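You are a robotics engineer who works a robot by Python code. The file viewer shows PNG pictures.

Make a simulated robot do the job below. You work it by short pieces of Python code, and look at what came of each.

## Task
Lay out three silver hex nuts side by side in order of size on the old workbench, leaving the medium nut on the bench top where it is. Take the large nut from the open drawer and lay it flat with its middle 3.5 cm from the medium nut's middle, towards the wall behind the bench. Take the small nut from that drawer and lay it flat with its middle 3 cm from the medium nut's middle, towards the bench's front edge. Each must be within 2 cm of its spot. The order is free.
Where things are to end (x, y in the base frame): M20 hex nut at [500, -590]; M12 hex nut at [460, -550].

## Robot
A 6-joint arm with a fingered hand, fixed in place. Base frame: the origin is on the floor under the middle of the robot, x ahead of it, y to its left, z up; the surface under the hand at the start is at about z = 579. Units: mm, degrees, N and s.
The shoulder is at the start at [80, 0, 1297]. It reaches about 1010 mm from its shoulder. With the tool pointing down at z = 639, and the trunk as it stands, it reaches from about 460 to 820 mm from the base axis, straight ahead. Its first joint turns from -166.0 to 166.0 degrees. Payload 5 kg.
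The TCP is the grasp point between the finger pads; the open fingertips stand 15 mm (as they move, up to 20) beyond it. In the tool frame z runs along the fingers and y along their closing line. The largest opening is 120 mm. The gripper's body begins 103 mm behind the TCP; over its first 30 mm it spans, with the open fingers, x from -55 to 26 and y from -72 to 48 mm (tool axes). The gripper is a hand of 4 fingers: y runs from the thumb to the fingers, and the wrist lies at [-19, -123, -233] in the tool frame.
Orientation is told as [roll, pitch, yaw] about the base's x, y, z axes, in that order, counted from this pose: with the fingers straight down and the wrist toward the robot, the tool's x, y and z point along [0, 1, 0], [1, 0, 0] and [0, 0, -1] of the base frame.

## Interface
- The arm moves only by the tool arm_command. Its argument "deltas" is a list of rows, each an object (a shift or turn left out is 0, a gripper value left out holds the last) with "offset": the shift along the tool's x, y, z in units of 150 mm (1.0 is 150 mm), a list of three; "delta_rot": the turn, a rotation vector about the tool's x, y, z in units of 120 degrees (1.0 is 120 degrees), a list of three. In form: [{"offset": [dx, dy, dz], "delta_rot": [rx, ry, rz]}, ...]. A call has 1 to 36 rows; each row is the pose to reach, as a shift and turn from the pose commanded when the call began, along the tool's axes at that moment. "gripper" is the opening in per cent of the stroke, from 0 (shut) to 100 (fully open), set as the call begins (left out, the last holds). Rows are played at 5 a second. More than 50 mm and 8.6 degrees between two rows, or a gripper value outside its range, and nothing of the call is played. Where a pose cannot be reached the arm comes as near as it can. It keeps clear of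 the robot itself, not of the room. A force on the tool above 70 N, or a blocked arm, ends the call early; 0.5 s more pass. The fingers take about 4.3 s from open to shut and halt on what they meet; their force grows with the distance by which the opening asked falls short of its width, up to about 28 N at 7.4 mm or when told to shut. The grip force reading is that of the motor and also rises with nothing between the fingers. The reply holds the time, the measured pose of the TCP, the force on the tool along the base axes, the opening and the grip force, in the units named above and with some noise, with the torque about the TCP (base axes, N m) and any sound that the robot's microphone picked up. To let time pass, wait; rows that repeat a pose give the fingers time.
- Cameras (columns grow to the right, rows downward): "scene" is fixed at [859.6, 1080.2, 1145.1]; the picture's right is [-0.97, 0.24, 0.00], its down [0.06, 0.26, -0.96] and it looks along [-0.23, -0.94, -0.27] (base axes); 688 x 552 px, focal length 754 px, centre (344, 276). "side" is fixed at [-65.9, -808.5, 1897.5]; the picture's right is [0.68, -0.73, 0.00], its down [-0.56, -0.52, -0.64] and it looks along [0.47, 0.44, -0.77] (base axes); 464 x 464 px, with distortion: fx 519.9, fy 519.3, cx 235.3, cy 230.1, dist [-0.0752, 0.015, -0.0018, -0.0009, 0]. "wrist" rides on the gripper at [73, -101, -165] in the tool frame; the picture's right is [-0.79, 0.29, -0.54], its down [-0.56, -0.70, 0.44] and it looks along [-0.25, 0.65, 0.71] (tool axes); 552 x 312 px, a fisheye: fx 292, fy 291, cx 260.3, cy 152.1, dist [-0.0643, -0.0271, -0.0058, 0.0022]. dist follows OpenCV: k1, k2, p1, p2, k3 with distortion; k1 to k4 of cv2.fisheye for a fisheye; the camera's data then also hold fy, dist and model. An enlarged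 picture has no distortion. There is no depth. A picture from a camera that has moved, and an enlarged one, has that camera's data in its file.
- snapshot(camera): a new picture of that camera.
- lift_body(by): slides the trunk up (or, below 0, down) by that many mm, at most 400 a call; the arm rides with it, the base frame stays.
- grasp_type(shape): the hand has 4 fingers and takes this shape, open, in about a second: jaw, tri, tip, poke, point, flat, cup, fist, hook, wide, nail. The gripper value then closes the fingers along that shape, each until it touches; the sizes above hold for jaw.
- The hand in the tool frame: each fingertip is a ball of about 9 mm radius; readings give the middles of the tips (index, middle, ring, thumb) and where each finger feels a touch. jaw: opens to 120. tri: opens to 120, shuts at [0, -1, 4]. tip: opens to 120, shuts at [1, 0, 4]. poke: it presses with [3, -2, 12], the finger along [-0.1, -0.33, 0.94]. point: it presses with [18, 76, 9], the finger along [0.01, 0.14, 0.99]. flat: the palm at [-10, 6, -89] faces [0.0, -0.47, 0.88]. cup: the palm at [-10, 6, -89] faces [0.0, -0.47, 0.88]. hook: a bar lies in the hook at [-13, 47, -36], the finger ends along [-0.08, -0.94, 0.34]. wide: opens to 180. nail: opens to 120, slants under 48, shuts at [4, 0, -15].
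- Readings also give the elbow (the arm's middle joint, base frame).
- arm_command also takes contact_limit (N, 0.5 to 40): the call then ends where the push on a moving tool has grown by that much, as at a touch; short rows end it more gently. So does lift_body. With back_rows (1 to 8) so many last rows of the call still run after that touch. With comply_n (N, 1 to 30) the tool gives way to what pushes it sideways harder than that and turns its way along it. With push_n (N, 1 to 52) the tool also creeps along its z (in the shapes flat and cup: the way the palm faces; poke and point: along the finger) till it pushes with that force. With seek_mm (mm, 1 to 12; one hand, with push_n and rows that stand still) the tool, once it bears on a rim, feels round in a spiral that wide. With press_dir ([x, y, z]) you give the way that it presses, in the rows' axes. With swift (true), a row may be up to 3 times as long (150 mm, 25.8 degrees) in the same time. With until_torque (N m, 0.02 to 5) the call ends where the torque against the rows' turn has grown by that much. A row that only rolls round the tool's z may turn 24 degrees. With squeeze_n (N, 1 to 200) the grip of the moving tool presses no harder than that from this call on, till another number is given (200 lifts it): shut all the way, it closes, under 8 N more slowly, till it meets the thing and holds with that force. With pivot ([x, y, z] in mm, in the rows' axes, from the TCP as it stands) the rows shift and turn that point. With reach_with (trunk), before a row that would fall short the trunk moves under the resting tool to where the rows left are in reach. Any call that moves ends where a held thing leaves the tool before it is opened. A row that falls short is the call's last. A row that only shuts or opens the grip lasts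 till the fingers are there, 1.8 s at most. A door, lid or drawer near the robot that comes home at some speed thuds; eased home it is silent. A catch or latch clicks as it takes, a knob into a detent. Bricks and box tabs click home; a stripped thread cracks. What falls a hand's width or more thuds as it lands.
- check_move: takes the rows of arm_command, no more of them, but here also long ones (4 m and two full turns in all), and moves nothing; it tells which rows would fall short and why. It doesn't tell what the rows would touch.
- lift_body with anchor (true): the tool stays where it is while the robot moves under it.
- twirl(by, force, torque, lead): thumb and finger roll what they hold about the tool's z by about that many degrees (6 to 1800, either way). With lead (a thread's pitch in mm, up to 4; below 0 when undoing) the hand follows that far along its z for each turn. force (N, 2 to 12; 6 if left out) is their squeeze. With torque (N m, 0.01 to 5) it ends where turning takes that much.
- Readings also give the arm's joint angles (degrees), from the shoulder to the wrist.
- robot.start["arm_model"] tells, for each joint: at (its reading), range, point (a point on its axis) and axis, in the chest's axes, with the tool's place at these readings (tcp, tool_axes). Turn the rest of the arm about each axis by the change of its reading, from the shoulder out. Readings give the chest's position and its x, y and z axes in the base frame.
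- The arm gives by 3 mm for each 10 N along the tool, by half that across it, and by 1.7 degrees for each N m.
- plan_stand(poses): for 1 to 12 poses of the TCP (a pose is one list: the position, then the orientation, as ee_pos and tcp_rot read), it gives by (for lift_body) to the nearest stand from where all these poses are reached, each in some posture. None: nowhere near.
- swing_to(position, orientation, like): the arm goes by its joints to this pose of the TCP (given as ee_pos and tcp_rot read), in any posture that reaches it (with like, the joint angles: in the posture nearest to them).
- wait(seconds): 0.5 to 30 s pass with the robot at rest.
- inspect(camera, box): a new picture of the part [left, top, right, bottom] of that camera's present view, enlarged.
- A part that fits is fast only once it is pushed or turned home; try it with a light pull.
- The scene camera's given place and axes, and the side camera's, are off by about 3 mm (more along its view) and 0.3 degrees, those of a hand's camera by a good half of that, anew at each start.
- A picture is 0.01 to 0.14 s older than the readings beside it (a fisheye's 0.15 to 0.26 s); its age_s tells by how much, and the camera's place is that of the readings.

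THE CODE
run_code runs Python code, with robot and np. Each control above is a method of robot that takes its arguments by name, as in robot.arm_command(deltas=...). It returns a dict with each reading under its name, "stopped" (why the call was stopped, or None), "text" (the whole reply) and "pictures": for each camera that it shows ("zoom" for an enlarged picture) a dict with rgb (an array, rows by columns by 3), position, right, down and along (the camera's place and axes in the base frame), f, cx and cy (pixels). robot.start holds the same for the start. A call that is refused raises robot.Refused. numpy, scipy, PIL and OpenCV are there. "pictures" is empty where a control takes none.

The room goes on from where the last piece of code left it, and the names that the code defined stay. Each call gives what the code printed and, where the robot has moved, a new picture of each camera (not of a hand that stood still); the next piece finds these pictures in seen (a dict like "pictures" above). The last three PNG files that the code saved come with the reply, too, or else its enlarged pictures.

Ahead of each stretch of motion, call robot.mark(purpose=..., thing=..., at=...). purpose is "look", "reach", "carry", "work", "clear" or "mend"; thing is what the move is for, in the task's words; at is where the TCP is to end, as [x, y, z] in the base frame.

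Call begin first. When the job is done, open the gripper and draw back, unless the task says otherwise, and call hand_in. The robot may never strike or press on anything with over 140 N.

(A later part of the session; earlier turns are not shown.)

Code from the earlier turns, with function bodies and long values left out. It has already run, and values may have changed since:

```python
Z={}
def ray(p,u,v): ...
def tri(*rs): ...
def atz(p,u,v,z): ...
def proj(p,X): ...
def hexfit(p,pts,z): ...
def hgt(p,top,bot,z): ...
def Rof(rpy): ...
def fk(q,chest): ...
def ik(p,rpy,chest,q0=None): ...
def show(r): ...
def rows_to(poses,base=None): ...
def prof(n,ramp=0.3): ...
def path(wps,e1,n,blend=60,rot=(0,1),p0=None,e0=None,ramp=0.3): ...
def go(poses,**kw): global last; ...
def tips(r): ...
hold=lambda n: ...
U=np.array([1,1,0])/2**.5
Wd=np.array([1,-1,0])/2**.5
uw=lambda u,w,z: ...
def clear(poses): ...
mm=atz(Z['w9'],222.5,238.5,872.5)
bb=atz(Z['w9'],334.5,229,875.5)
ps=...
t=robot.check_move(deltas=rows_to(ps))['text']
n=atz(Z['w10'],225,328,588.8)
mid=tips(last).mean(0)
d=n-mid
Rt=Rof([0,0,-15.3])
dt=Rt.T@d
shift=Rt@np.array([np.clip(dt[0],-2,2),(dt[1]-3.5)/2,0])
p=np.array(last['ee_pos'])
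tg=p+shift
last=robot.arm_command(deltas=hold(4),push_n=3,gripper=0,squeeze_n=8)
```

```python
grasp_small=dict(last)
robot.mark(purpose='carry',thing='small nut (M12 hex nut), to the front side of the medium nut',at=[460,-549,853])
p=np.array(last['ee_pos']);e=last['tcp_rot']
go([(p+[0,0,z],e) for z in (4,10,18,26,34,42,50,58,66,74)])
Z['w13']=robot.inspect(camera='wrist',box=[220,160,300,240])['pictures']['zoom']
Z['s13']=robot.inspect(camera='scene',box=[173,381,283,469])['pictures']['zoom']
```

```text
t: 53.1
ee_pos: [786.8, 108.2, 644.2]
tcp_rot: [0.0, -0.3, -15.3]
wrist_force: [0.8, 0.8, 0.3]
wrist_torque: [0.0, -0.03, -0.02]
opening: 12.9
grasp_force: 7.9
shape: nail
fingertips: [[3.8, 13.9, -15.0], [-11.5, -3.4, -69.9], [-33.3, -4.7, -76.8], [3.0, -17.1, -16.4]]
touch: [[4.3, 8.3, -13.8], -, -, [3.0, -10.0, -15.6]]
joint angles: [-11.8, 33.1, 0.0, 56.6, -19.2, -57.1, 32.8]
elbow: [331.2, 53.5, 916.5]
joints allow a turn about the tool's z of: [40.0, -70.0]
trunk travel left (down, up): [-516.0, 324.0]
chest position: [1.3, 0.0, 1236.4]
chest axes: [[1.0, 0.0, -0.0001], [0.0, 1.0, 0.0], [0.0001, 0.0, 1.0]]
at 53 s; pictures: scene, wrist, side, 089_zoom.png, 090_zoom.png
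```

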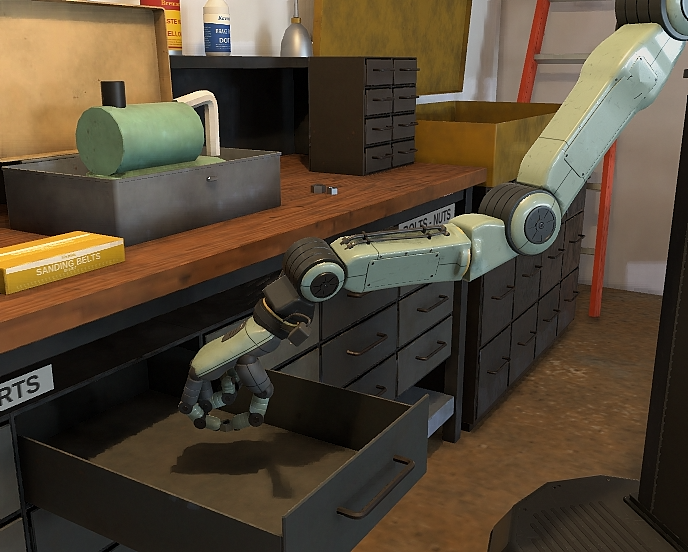

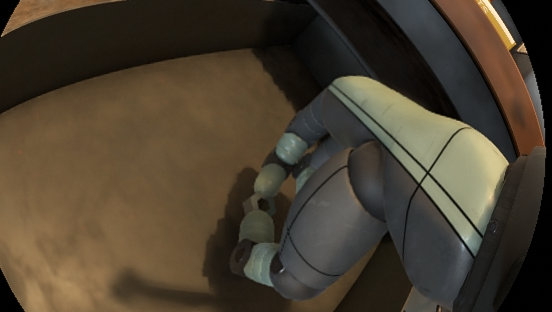

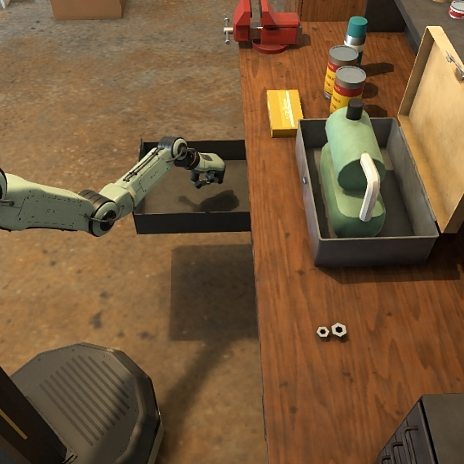

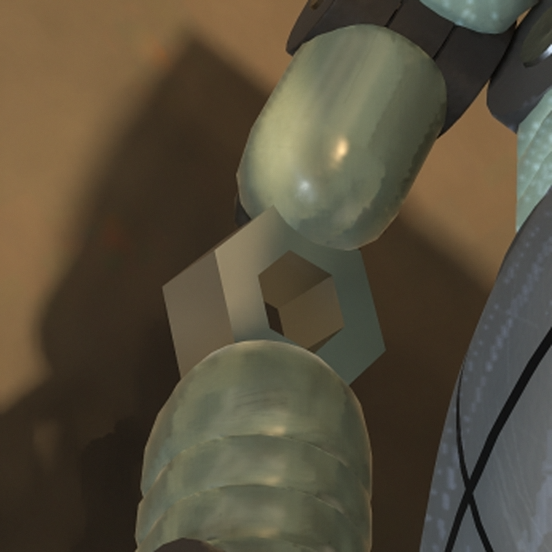

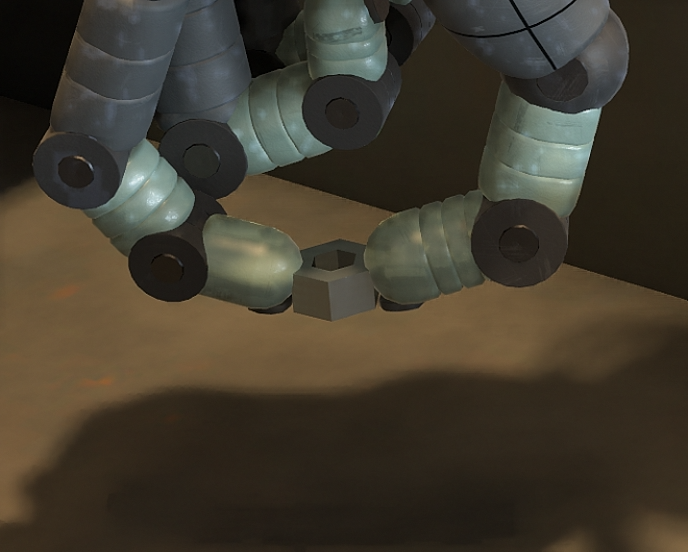

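```python
ps=path([[750,110,890],uw(70,628,890),[460.5,-549.4,886],[460.5,-549.4,874]],[0,0,30],36,blend=[130,160,15],rot=(.42,1.0),ramp=.17)
clear(ps)
t=robot.check_move(deltas=rows_to(ps))['text'];print(t)
```

```text
[786.2 108.2 647.9] [-11.9  32.7   0.   58.  -19.1 -58.   32.6] 0.0 {'bench': 20, 'toolbox': 180, 'green': 242, 'sand': 113, 'cab': 765}
[784.6 108.3 658.9] [-11.9  32.2   0.   60.6 -18.7 -60.1  31.8] 0.0 {'bench': 21, 'toolbox': 177, 'green': 240, 'sand': 109, 'cab': 765}
[782.  108.4 676.4] [-12.   31.7   0.   64.5 -18.1 -63.3  30.7] 0.0 {'bench': 23, 'toolbox': 175, 'green': 239, 'sand': 106, 'cab': 764}
[778.5 108.6 699.3] [-12.1  31.2   0.   69.1 -17.6 -67.3  29.4] 0.0 {'bench': 26, 'toolbox': 175, 'green': 239, 'sand': 105, 'cab': 764}
[774.5 108.8 726.1] [-12.2  31.1   0.   73.9 -17.1 -71.7  28. ] 0.0 {'bench': 29, 'toolbox': 177, 'green': 240, 'sand': 108, 'cab': 764}
[770.2 109.  754.9] [-12.3  31.3   0.   78.5 -16.8 -76.3  26.7] 0.0 {'bench': 32, 'toolbox': 180, 'green': 242, 'sand': 111, 'cab': 765}
[765.3 108.2 784.1] [-12.3  31.8   0.   82.7 -16.5 -80.9  25.3] 0.0 {'bench': 34, 'toolbox': 182, 'green': 243, 'sand': 114, 'cab': 766}
[758.6 103.6 812.5] [-12.   32.2   0.   87.1 -16.2 -85.4  23.7] 0.0 {'bench': 36, 'toolbox': 182, 'green': 242, 'sand': 116, 'cab': 765}
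[749.6  93.8 838.8] [-11.2  32.4   0.   91.6 -15.7 -89.7  21.7] 0.0 {'bench': 36, 'toolbox': 180, 'green': 238, 'sand': 118, 'cab': 762}
[738.2  77.9 860.9] [ -9.8  32.2   0.   96.2 -14.9 -93.7  19.5] 0.0 {'bench': 43, 'toolbox': 176, 'green': 230, 'sand': 121, 'cab': 755}
[725.   56.8 876.5] [ -7.8  31.5   0.  100.6 -13.8 -96.9  17. ] 0.0 {'bench': 51, 'toolbox': 170, 'green': 221, 'sand': 127, 'cab': 746}
[711.2  32.3 885.7] [ -5.3  30.4   0.  104.6 -12.4 -99.3  14.6] 0.0 {'bench': 56, 'toolbox': 163, 'green': 213, 'sand': 135, 'cab': 735}
[697.4   6.5 889.6] [  -2.4   29.1    0.   107.9  -10.8 -100.9   12.2] 0.0 {'bench': 58, 'toolbox': 154, 'green': 204, 'sand': 141, 'cab': 723}
[684.  -19.9 890. ] [   0.7   27.7    0.   110.7   -9.  -101.9    9.9] 0.0 {'bench': 56, 'toolbox': 145, 'green': 195, 'sand': 147, 'cab': 710}
[670.6 -46.2 890. ] [   4.    26.4    0.   113.1   -7.  -102.7    7.5] 0.0 {'bench': 49, 'toolbox': 136, 'green': 186, 'sand': 157, 'cab': 694}
[657.2 -72.6 890. ] [   7.4   25.3    0.   115.2   -4.8 -103.4    5.1] 0.0 {'bench': 43, 'toolbox': 127, 'green': 177, 'sand': 171, 'cab': 674}
[643.8 -98.9 890. ] [  11.2   24.4    0.   116.9   -2.  -104.     2.1] 0.0 {'bench': 39, 'toolbox': 118, 'green': 168, 'sand': 189, 'cab': 650}
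[ 630.4 -125.3  890. ] [  15.3   23.7    0.   118.1    1.5 -104.5   -1.5] 0.0 {'bench': 36, 'toolbox': 108, 'green': 158, 'sand': 209, 'cab': 619}
[ 617.  -151.7  890. ] [  19.7   23.3    0.   118.8    5.5 -105.1   -5.6] 0.0 {'bench': 36, 'toolbox': 99, 'green': 149, 'sand': 230, 'cab': 586}
[ 603.6 -178.   890. ] [  24.3   23.3    0.   118.9    9.9 -105.7  -10.1] 0.0 {'bench': 36, 'toolbox': 89, 'green': 139, 'sand': 252, 'cab': 552}
[ 590.2 -204.4  890. ] [  28.9   23.6    0.   118.3   14.6 -106.5  -14.9] 0.0 {'bench': 36, 'toolbox': 80, 'green': 130, 'sand': 276, 'cab': 517}
[ 576.8 -230.8  890. ] [  33.5   24.3    0.   117.1   19.2 -107.4  -19.9] 0.0 {'bench': 36, 'toolbox': 71, 'green': 121, 'sand': 299, 'cab': 481}
[ 563.4 -257.1  890. ] [  37.9   25.3    0.   115.2   23.8 -108.5  -25.1] 0.0 {'bench': 36, 'toolbox': 63, 'green': 113, 'sand': 324, 'cab': 445}
[ 550.3 -283.6  890. ] [  42.1   26.7    0.   112.6   28.  -109.7  -30.5] 0.0 {'bench': 35, 'toolbox': 54, 'green': 104, 'sand': 349, 'cab': 410}
[ 537.5 -310.3  889.9] [  45.9   28.4    0.   109.4   31.8 -110.9  -35.9] 0.0 {'bench': 35, 'toolbox': 46, 'green': 97, 'sand': 374, 'cab': 374}
[ 525.1 -337.2  889.8] [  49.4   30.4    0.   105.5   35.  -112.1  -41.4] 0.0 {'bench': 35, 'toolbox': 38, 'green': 94, 'sand': 399, 'cab': 338}
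[ 513.3 -364.3  889.6] [  52.6   32.8    0.   101.1   37.6 -113.1  -46.9] 0.0 {'bench': 35, 'toolbox': 29, 'green': 97, 'sand': 425, 'cab': 303}
[ 502.3 -391.7  889.4] [  55.4   35.3    0.    96.    39.5 -114.1  -52.4] 0.0 {'bench': 35, 'toolbox': 20, 'green': 105, 'sand': 451, 'cab': 268}
[ 492.1 -419.5  889. ] [  57.8   38.2    0.    90.4   40.8 -114.7  -58. ] 0.0 {'bench': 34, 'toolbox': 27, 'green': 117, 'sand': 477, 'cab': 234}
[ 483.2 -447.6  888.5] [  60.    41.3    0.    84.1   41.4 -114.8  -63.4] 0.0 {'bench': 34, 'toolbox': 46, 'green': 132, 'sand': 503, 'cab': 200}
[ 476.2 -476.   887.9] [  61.8   44.7    0.    77.1   41.3 -114.3  -68.8] 0.0 {'bench': 33, 'toolbox': 62, 'green': 149, 'sand': 527, 'cab': 168}
[ 470.5 -502.4  887.2] [  63.3   48.2    0.    69.9   40.9 -113.3  -73.6] 0.0 {'bench': 33, 'toolbox': 79, 'green': 165, 'sand': 550, 'cab': 139}
[ 465.7 -525.   886.6] [  64.5   51.4    0.    63.3   40.3 -111.9  -77.5] 0.0 {'bench': 32, 'toolbox': 94, 'green': 180, 'sand': 570, 'cab': 114}
[ 462.  -542.3  885.3] [  65.4   54.     0.    57.7   39.7 -110.3  -80.5] 0.0 {'bench': 31, 'toolbox': 106, 'green': 191, 'sand': 584, 'cab': 96}
[ 460.5 -549.3  877.8] [  65.8   54.8    0.    54.8   39.3 -108.9  -82.3] 0.0 {'bench': 23, 'toolbox': 111, 'green': 196, 'sand': 590, 'cab': 89}
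[ 460.5 -549.4  874. ] [  65.8   54.7    0.    54.4   39.2 -108.6  -82.7] 0.0 {'bench': 20, 'toolbox': 111, 'green': 196, 'sand': 590, 'cab': 89}
every row is in reach
fingertips at the last pose, as now bent (base frame): [[472.0, -539.0, 891.0], [465.0, -561.0, 946.0], [474.0, -581.0, 954.0], [445.0, -557.0, 893.0]]
at 53 s; pictures: scene, wrist, side
```

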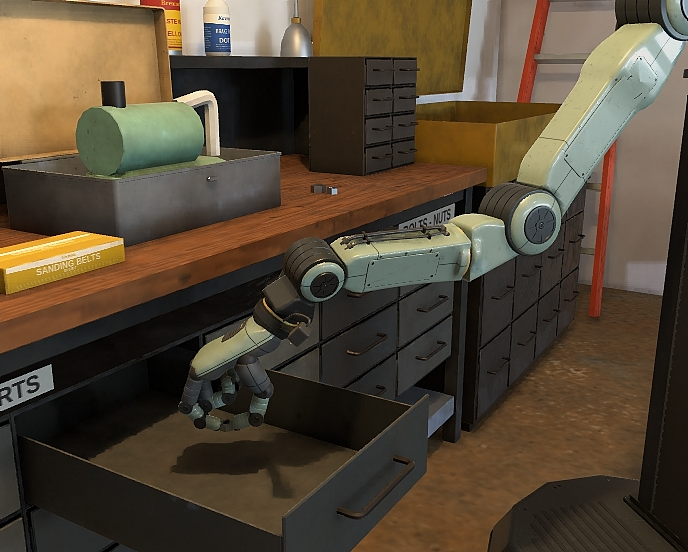

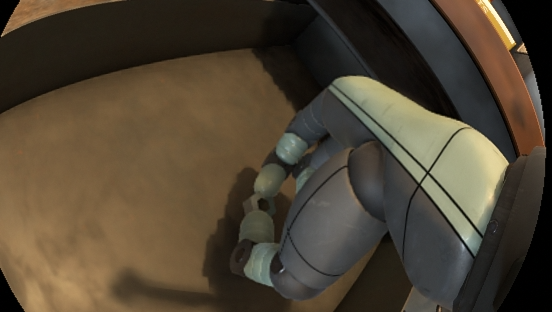

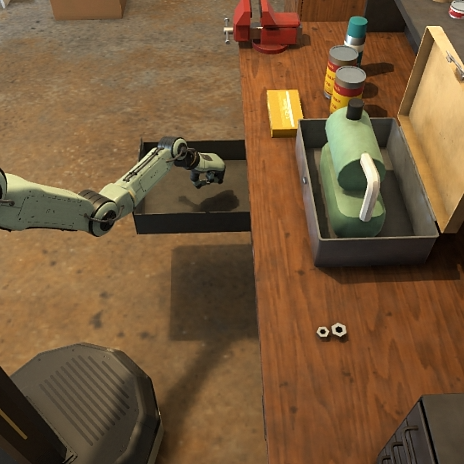

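```python
ps=path([[750,110,890],uw(65,620,890),[460.2,-549.6,886],[460.2,-549.6,874]],[0,0,25],36,blend=[130,160,15],rot=(.55,1.0),ramp=.17)
clear(ps[24:32])
t=robot.check_move(deltas=rows_to(ps))['text'];print(t)
if t.startswith('every row'):
    go(ps)
    Z['w14']=robot.inspect(camera='wrist',box=[180,130,330,280])['pictures']['zoom']
    Z['s14']=robot.inspect(camera='scene',box=[295,145,385,217])['pictures']['zoom']
    Z['d14']=robot.inspect(camera='side',box=[275,285,365,375])['pictures']['zoom']
```

```text
[ 530.2 -308.3  889.9] [  44.8   25.6    0.   114.6   25.7 -109.1  -27.3] 0.0 {'bench': 35, 'toolbox': 49, 'green': 105, 'sand': 382, 'cab': 396}
[ 517.7 -335.2  889.8] [  48.8   27.5    0.   111.    29.9 -110.1  -33.1] 0.0 {'bench': 35, 'toolbox': 40, 'green': 106, 'sand': 407, 'cab': 359}
[ 505.9 -362.4  889.6] [  52.4   29.9    0.   106.6   33.5 -111.2  -39.1] 0.0 {'bench': 35, 'toolbox': 31, 'green': 111, 'sand': 432, 'cab': 322}
[ 495.  -389.9  889.4] [  55.5   32.5    0.   101.4   36.5 -112.1  -45.2] 0.0 {'bench': 35, 'toolbox': 30, 'green': 119, 'sand': 457, 'cab': 285}
[ 485.3 -418.   889. ] [  58.2   35.5    0.    95.6   38.6 -112.9  -51.3] 0.0 {'bench': 34, 'toolbox': 43, 'green': 131, 'sand': 482, 'cab': 248}
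[ 477.2 -446.5  888.5] [  60.5   38.9    0.    88.9   39.9 -113.2  -57.4] 0.0 {'bench': 34, 'toolbox': 54, 'green': 144, 'sand': 506, 'cab': 212}
[ 471.6 -475.2  887.9] [  62.3   42.5    0.    81.5   40.4 -112.8  -63.2] 0.0 {'bench': 33, 'toolbox': 69, 'green': 157, 'sand': 530, 'cab': 178}
[ 467.5 -502.   887.2] [  63.7   46.2    0.    74.1   40.4 -111.9  -68.4] 0.0 {'bench': 33, 'toolbox': 82, 'green': 170, 'sand': 552, 'cab': 147}
every row is in reach
fingertips at the last pose, as now bent (base frame): [[472.0, -540.0, 891.0], [464.0, -562.0, 946.0], [471.0, -583.0, 954.0], [444.0, -556.0, 893.0]]
t: 60.9
ee_pos: [461.6, -549.5, 876.0]
tcp_rot: [0.1, 0.3, 25.2]
wrist_force: [0.5, 0.5, -0.4]
wrist_torque: [-0.02, -0.03, -0.03]
opening: 12.8
grasp_force: 8.3
shape: nail
fingertips: [[3.8, 13.9, -15.0], [-11.5, -3.4, -69.9], [-33.3, -4.7, -76.8], [3.9, -19.3, -15.3]]
touch: [[3.5, 7.5, -12.8], -, -, [3.7, -11.0, -16.3]]
joint angles: [65.7, 53.2, 0.0, 57.8, 38.7, -107.3, -77.6]
elbow: [221.9, -316.3, 1025.5]
joints allow a turn about the tool's z of: [170.0, -30.0]
trunk travel left (down, up): [-516.0, 324.0]
chest position: [1.2, -0.3, 1236.4]
chest axes: [[1.0, 0.0, 0.0], [0.0, 1.0, 0.0002], [0.0, -0.0002, 1.0]]
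at 61 s; pictures: scene, wrist, side, 096_zoom.png, 097_zoom.png, 098_zoom.png
```

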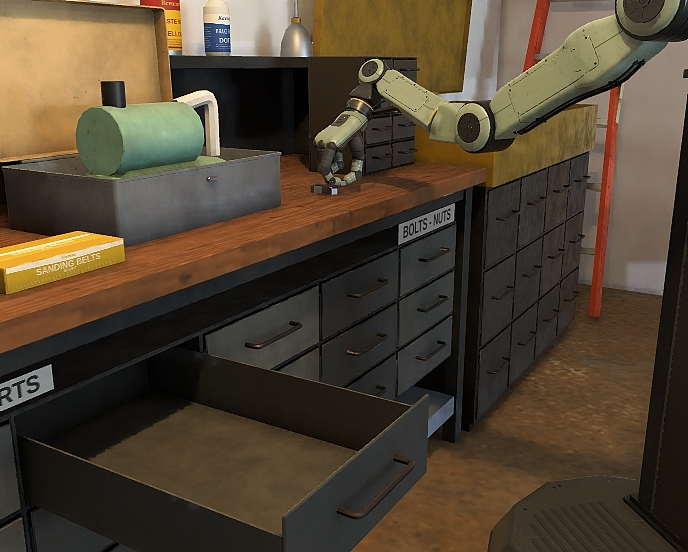

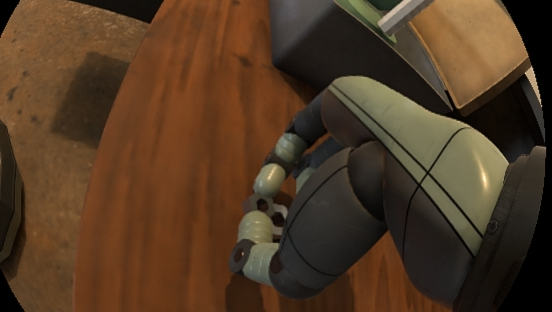

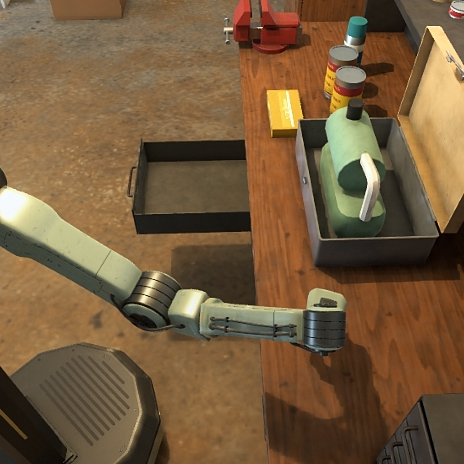

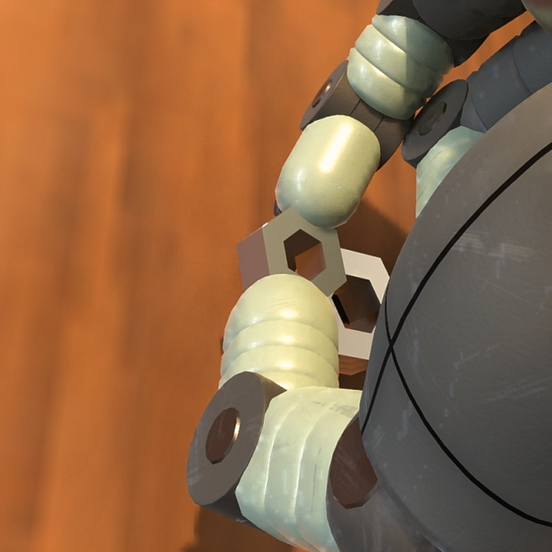

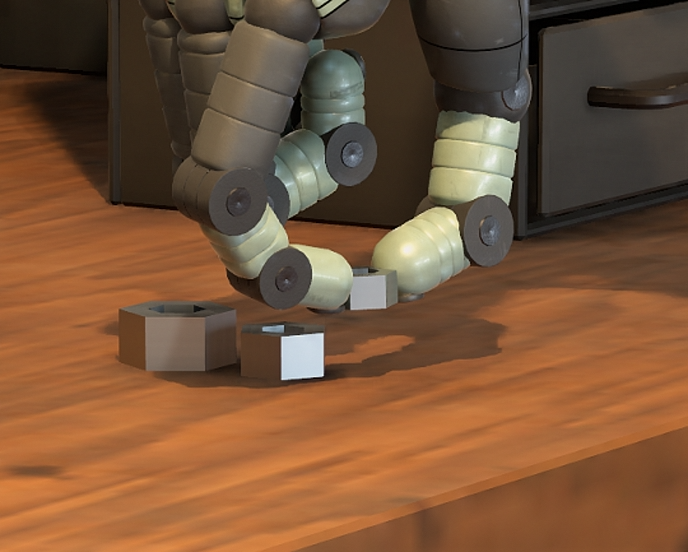

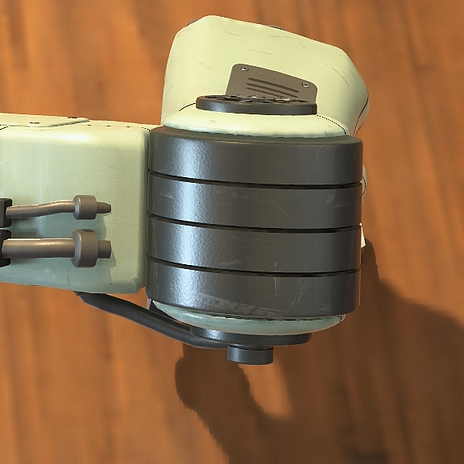

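```python
h=atz(Z['w14'],304.5,254,892.7);m=atz(Z['w14'],357,303.5,872.8)
print(h,m,'u',(h-m)@U,'w',(h-m)@Wd, Rof(last['tcp_rot']).T@(m-h))
print(proj(Z['s14'],[h,m]), 'seen dx',365-283)
```

```text
[ 459.4 -547.5  892.7] [ 478.7 -566.2  872.8] u -0.36688982926383734 w -26.95052300244669 [-25.3   9.6  19.8]
[[395.2 269.6]
 [316.3 329.9]] seen dx 82
at 61 s; pictures: none, as the robot has not moved
```

```python
p=np.array(last['ee_pos']);tg=p-2.6*Wd
go(path([[tg[0],tg[1],868],[tg[0],tg[1],849]],last['tcp_rot'],8,blend=4),contact_limit=3)
Z['w15']=robot.inspect(camera='wrist',box=[180,130,330,280])['pictures']['zoom']
Z['s15']=robot.inspect(camera='scene',box=[295,145,385,217])['pictures']['zoom']
```

```text
t: 63.0
ee_pos: [461.0, -548.6, 852.9]
tcp_rot: [0.0, 0.3, 25.2]
wrist_force: [0.6, 0.6, -0.2]
wrist_torque: [0.0, -0.02, 0.0]
opening: 13.6
grasp_force: 7.9
shape: nail
fingertips: [[3.8, 13.9, -15.0], [-11.5, -3.4, -69.9], [-33.3, -4.7, -76.8], [3.7, -18.5, -17.4]]
touch: [[3.5, 6.8, -12.5], -, -, [3.6, -11.4, -15.9]]
joint angles: [65.7, 51.8, 0.0, 56.8, 38.3, -105.4, -79.2]
elbow: [221.1, -311.7, 1015.1]
joints allow a turn about the tool's z of: [170.0, -20.0]
trunk travel left (down, up): [-516.0, 324.0]
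chest position: [1.1, -0.1, 1236.4]
chest axes: [[1.0, 0.0, 0.0001], [0.0, 1.0, 0.0001], [-0.0001, -0.0001, 1.0]]
stopped in row 8: the force on the tool changed by as much as was asked; the commanded pose now lies on the row's line, as far along as the tool got
at 63 s; pictures: scene, wrist, side, 101_zoom.png, 102_zoom.png
```

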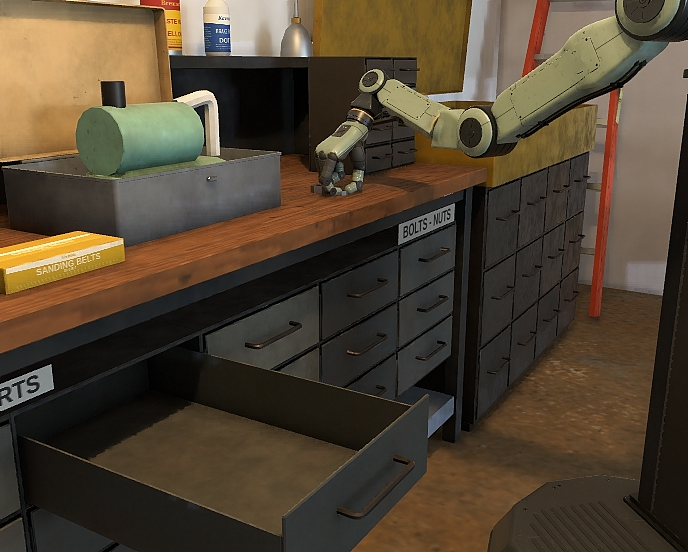

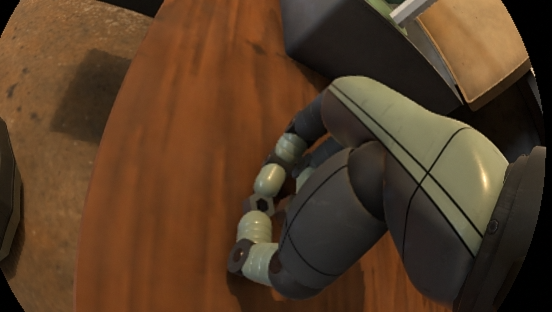

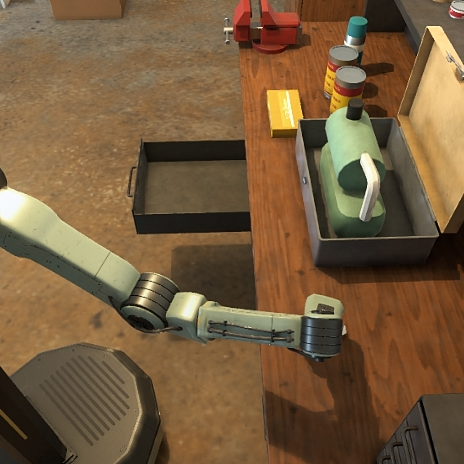

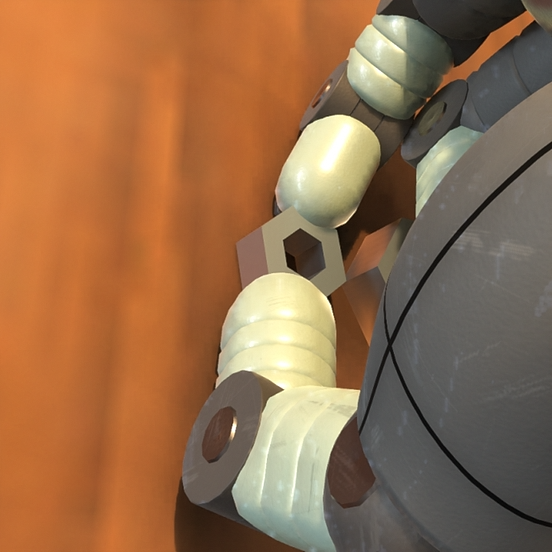

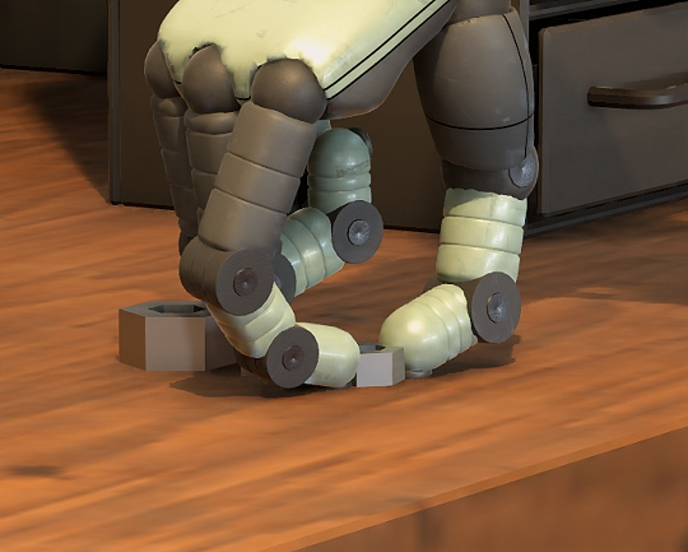

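```python
end=uw(-60,640,965)
robot.mark(purpose='clear',thing='small nut (M12 hex nut)',at=[round(float(v)) for v in end])
last=robot.arm_command(deltas=hold(2),gripper=25);show(last)
p=np.array(last['ee_pos'])
go(path([p+[0,0,45]],last['tcp_rot'],4))
ps=path([np.array(last['ee_pos'])+[0,0,35],end],[0,0,-25],12,blend=25,rot=(0,1))
clear(ps)
t=robot.check_move(deltas=rows_to(ps))['text'];print(t)
```

```text
{'stopped': None, 't': 64.7, 'ee_pos': [461.0, -548.7, 852.4], 'tcp_rot': [0.1, 0.3, 25.2], 'wrist_force': [0.6, 0.3, -0.4], 'opening': 33.2, 'grasp_force': 8.1, 'fingertips': [[4.9, 22.9, -15.8], [-11.1, -4.3, -59.1], [-33.0, -8.2, -69.4], [2.9, -23.7, -18.2]], 'joint angles': [65.7, 51.8, 0.0, 56.8, 38.3, -105.4, -79.2], 'chest position': [1.3, -0.4, 1236.4]}
t: 66.0
ee_pos: [460.4, -548.3, 899.7]
tcp_rot: [0.0, 0.3, 25.2]
wrist_force: [0.0, -0.6, 0.6]
wrist_torque: [0.04, 0.01, -0.02]
opening: 30.7
grasp_force: 0.0
shape: nail
fingertips: [[3.6, 24.9, -15.2], [-11.2, -4.9, -55.8], [-32.7, -8.5, -65.0], [2.8, -25.4, -15.9]]
joint angles: [65.8, 54.0, 0.0, 60.2, 39.4, -109.8, -75.6]
elbow: [223.1, -318.7, 1027.4]
joints allow a turn about the tool's z of: [160.0, -30.0]
trunk travel left (down, up): [-516.0, 324.0]
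chest position: [1.2, -0.3, 1236.4]
chest axes: [[1.0, 0.0, 0.0], [0.0, 1.0, 0.0002], [0.0, -0.0002, 1.0]]
[ 460.4 -548.3  902.2] [  65.8   54.     0.    60.9   39.5 -110.2  -75.2] 0.0 {'bench': 47, 'toolbox': 108, 'green': 195, 'sand': 590, 'cab': 98}
[ 460.4 -548.3  909.2] [  65.8   54.     0.    62.    39.7 -110.6  -73.7] 0.0 {'bench': 54, 'toolbox': 108, 'green': 194, 'sand': 590, 'cab': 99}
[ 459.7 -547.6  919.4] [  65.9   53.3    0.    65.3   39.7 -110.7  -69.6] 0.0 {'bench': 65, 'toolbox': 107, 'green': 193, 'sand': 591, 'cab': 105}
[ 456.8 -544.5  930. ] [  66.1   51.5    0.    71.    39.2 -110.7  -63. ] 0.0 {'bench': 75, 'toolbox': 107, 'green': 192, 'sand': 593, 'cab': 119}
[ 451.5 -538.8  938.5] [  66.3   49.     0.    78.    38.  -110.6  -55.3] 0.0 {'bench': 84, 'toolbox': 109, 'green': 194, 'sand': 596, 'cab': 138}
[ 444.6 -531.5  944.2] [  66.3   46.2    0.    85.1   35.9 -110.4  -47.3] 0.0 {'bench': 90, 'toolbox': 112, 'green': 197, 'sand': 600, 'cab': 163}
[ 437.3 -523.8  948.6] [  66.2   43.5    0.    91.8   33.  -110.3  -39.7] 0.0 {'bench': 94, 'toolbox': 117, 'green': 202, 'sand': 606, 'cab': 188}
[ 430. -516.  953.] [  65.9   41.3    0.    97.4   29.9 -110.6  -33.2] 0.0 {'bench': 98, 'toolbox': 123, 'green': 208, 'sand': 612, 'cab': 212}
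[ 422.7 -508.3  957.4] [  65.5   39.6    0.   102.1   27.1 -111.3  -28. ] 0.0 {'bench': 103, 'toolbox': 129, 'green': 215, 'sand': 618, 'cab': 233}
[ 416.2 -501.4  961.4] [  65.4   38.6    0.   105.3   25.5 -112.3  -24.9] 0.0 {'bench': 107, 'toolbox': 134, 'green': 220, 'sand': 621, 'cab': 237}
[ 411.7 -496.7  964. ] [  65.5   38.2    0.   107.    25.2 -113.2  -23.8] 0.0 {'bench': 110, 'toolbox': 137, 'green': 223, 'sand': 623, 'cab': 239}
[ 410.1 -495.   965. ] [  65.5   38.     0.   107.5   25.3 -113.6  -23.7] 0.0 {'bench': 111, 'toolbox': 137, 'green': 224, 'sand': 623, 'cab': 240}
every row is in reach
fingertips at the last pose, as now bent (base frame): [[434.0, -503.0, 979.0], [400.0, -503.0, 1020.0], [388.0, -522.0, 1030.0], [388.0, -482.0, 980.0]]
at 66 s; pictures: scene, wrist, side
```

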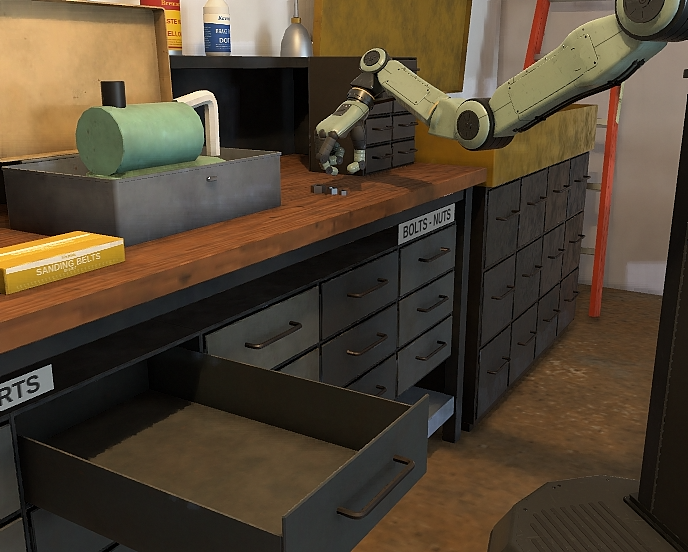

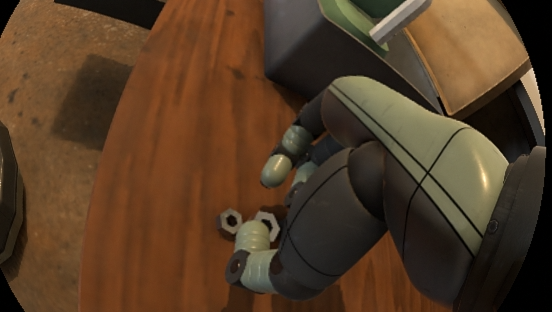

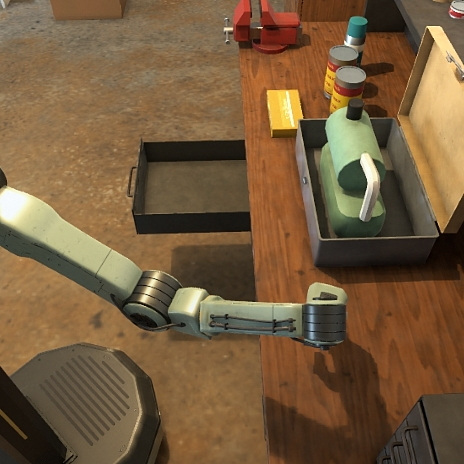

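```python
go(ps,gripper=100)
Z['f1']=robot.inspect(camera='side',box=[293,302,353,362])['pictures']['zoom']
Z['f2']=robot.inspect(camera='scene',box=[303,166,363,214])['pictures']['zoom']
```

```text
t: 68.6
ee_pos: [409.2, -495.5, 962.8]
tcp_rot: [0.2, -0.2, -25.1]
wrist_force: [0.6, 0.6, 0.0]
wrist_torque: [-0.01, -0.01, -0.02]
opening: 113.6
grasp_force: 0.0
shape: nail
fingertips: [[-0.1, 68.0, 2.7], [-11.2, -4.9, -55.8], [-32.7, -8.5, -65.0], [-0.1, -70.3, 2.1]]
joint angles: [65.6, 37.7, 0.0, 107.5, 25.4, -113.0, -23.5]
elbow: [194.1, -255.3, 938.7]
joints allow a turn about the tool's z of: [60.0, -10.0]
trunk travel left (down, up): [-516.0, 324.0]
chest position: [1.3, -0.3, 1236.4]
chest axes: [[1.0, 0.0, -0.0001], [0.0, 1.0, 0.0002], [0.0001, -0.0002, 1.0]]
at 69 s; pictures: scene, wrist, side, 109_zoom.png, 110_zoom.png
```

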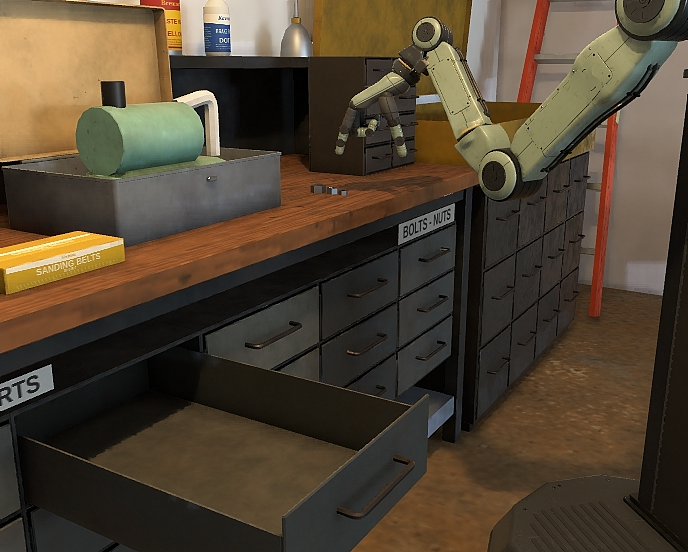

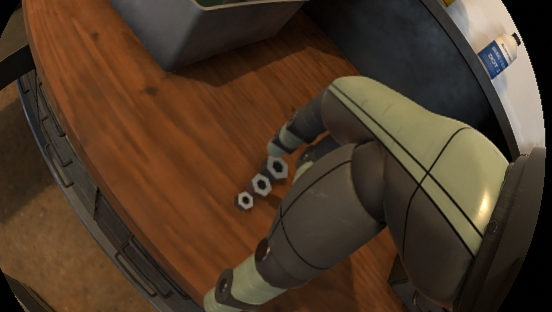

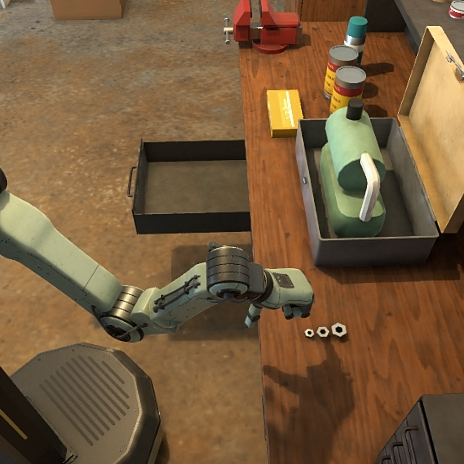

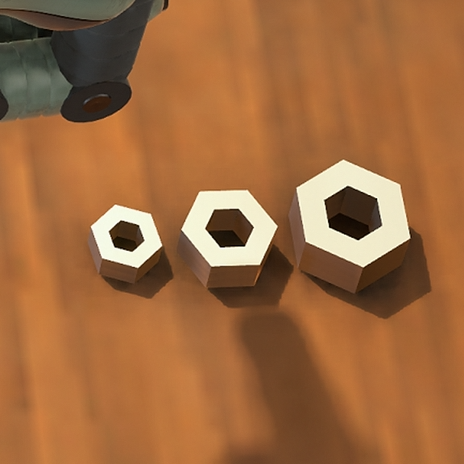

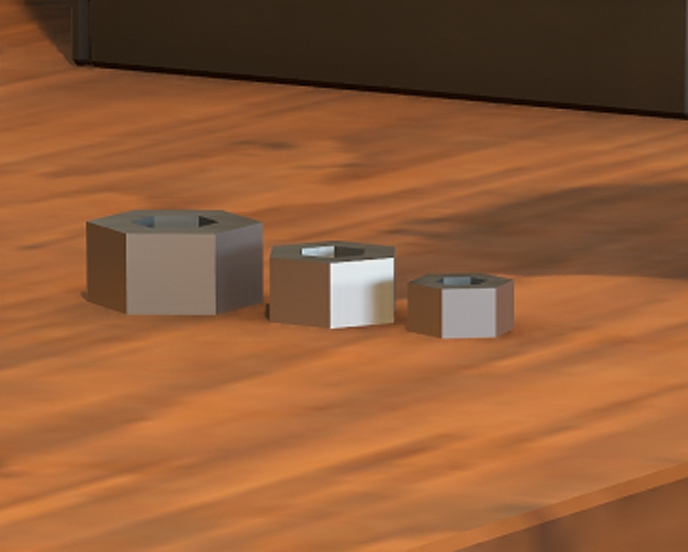

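```python
S=atz(Z['f1'],126.5,236,868.6);M=atz(Z['f1'],229.5,228,872);B=atz(Z['f1'],353,213,875)
print(S,M,B)
for n,X in (('small',S),('large',B)): print(n,'toward wall',round((X-M)@Wd,1),'along bench',round((X-M)@U,1))
```

```text
[ 457.1 -547.1  868.6] [ 477.9 -568.3  872. ] [ 504.7 -592.4  875. ]
small toward wall -29.7 along bench 0.3
large toward wall 36.0 along bench 1.9
at 69 s; pictures: none, as the robot has not moved
```

Request:
hand_in()

```text
Handed in.
```

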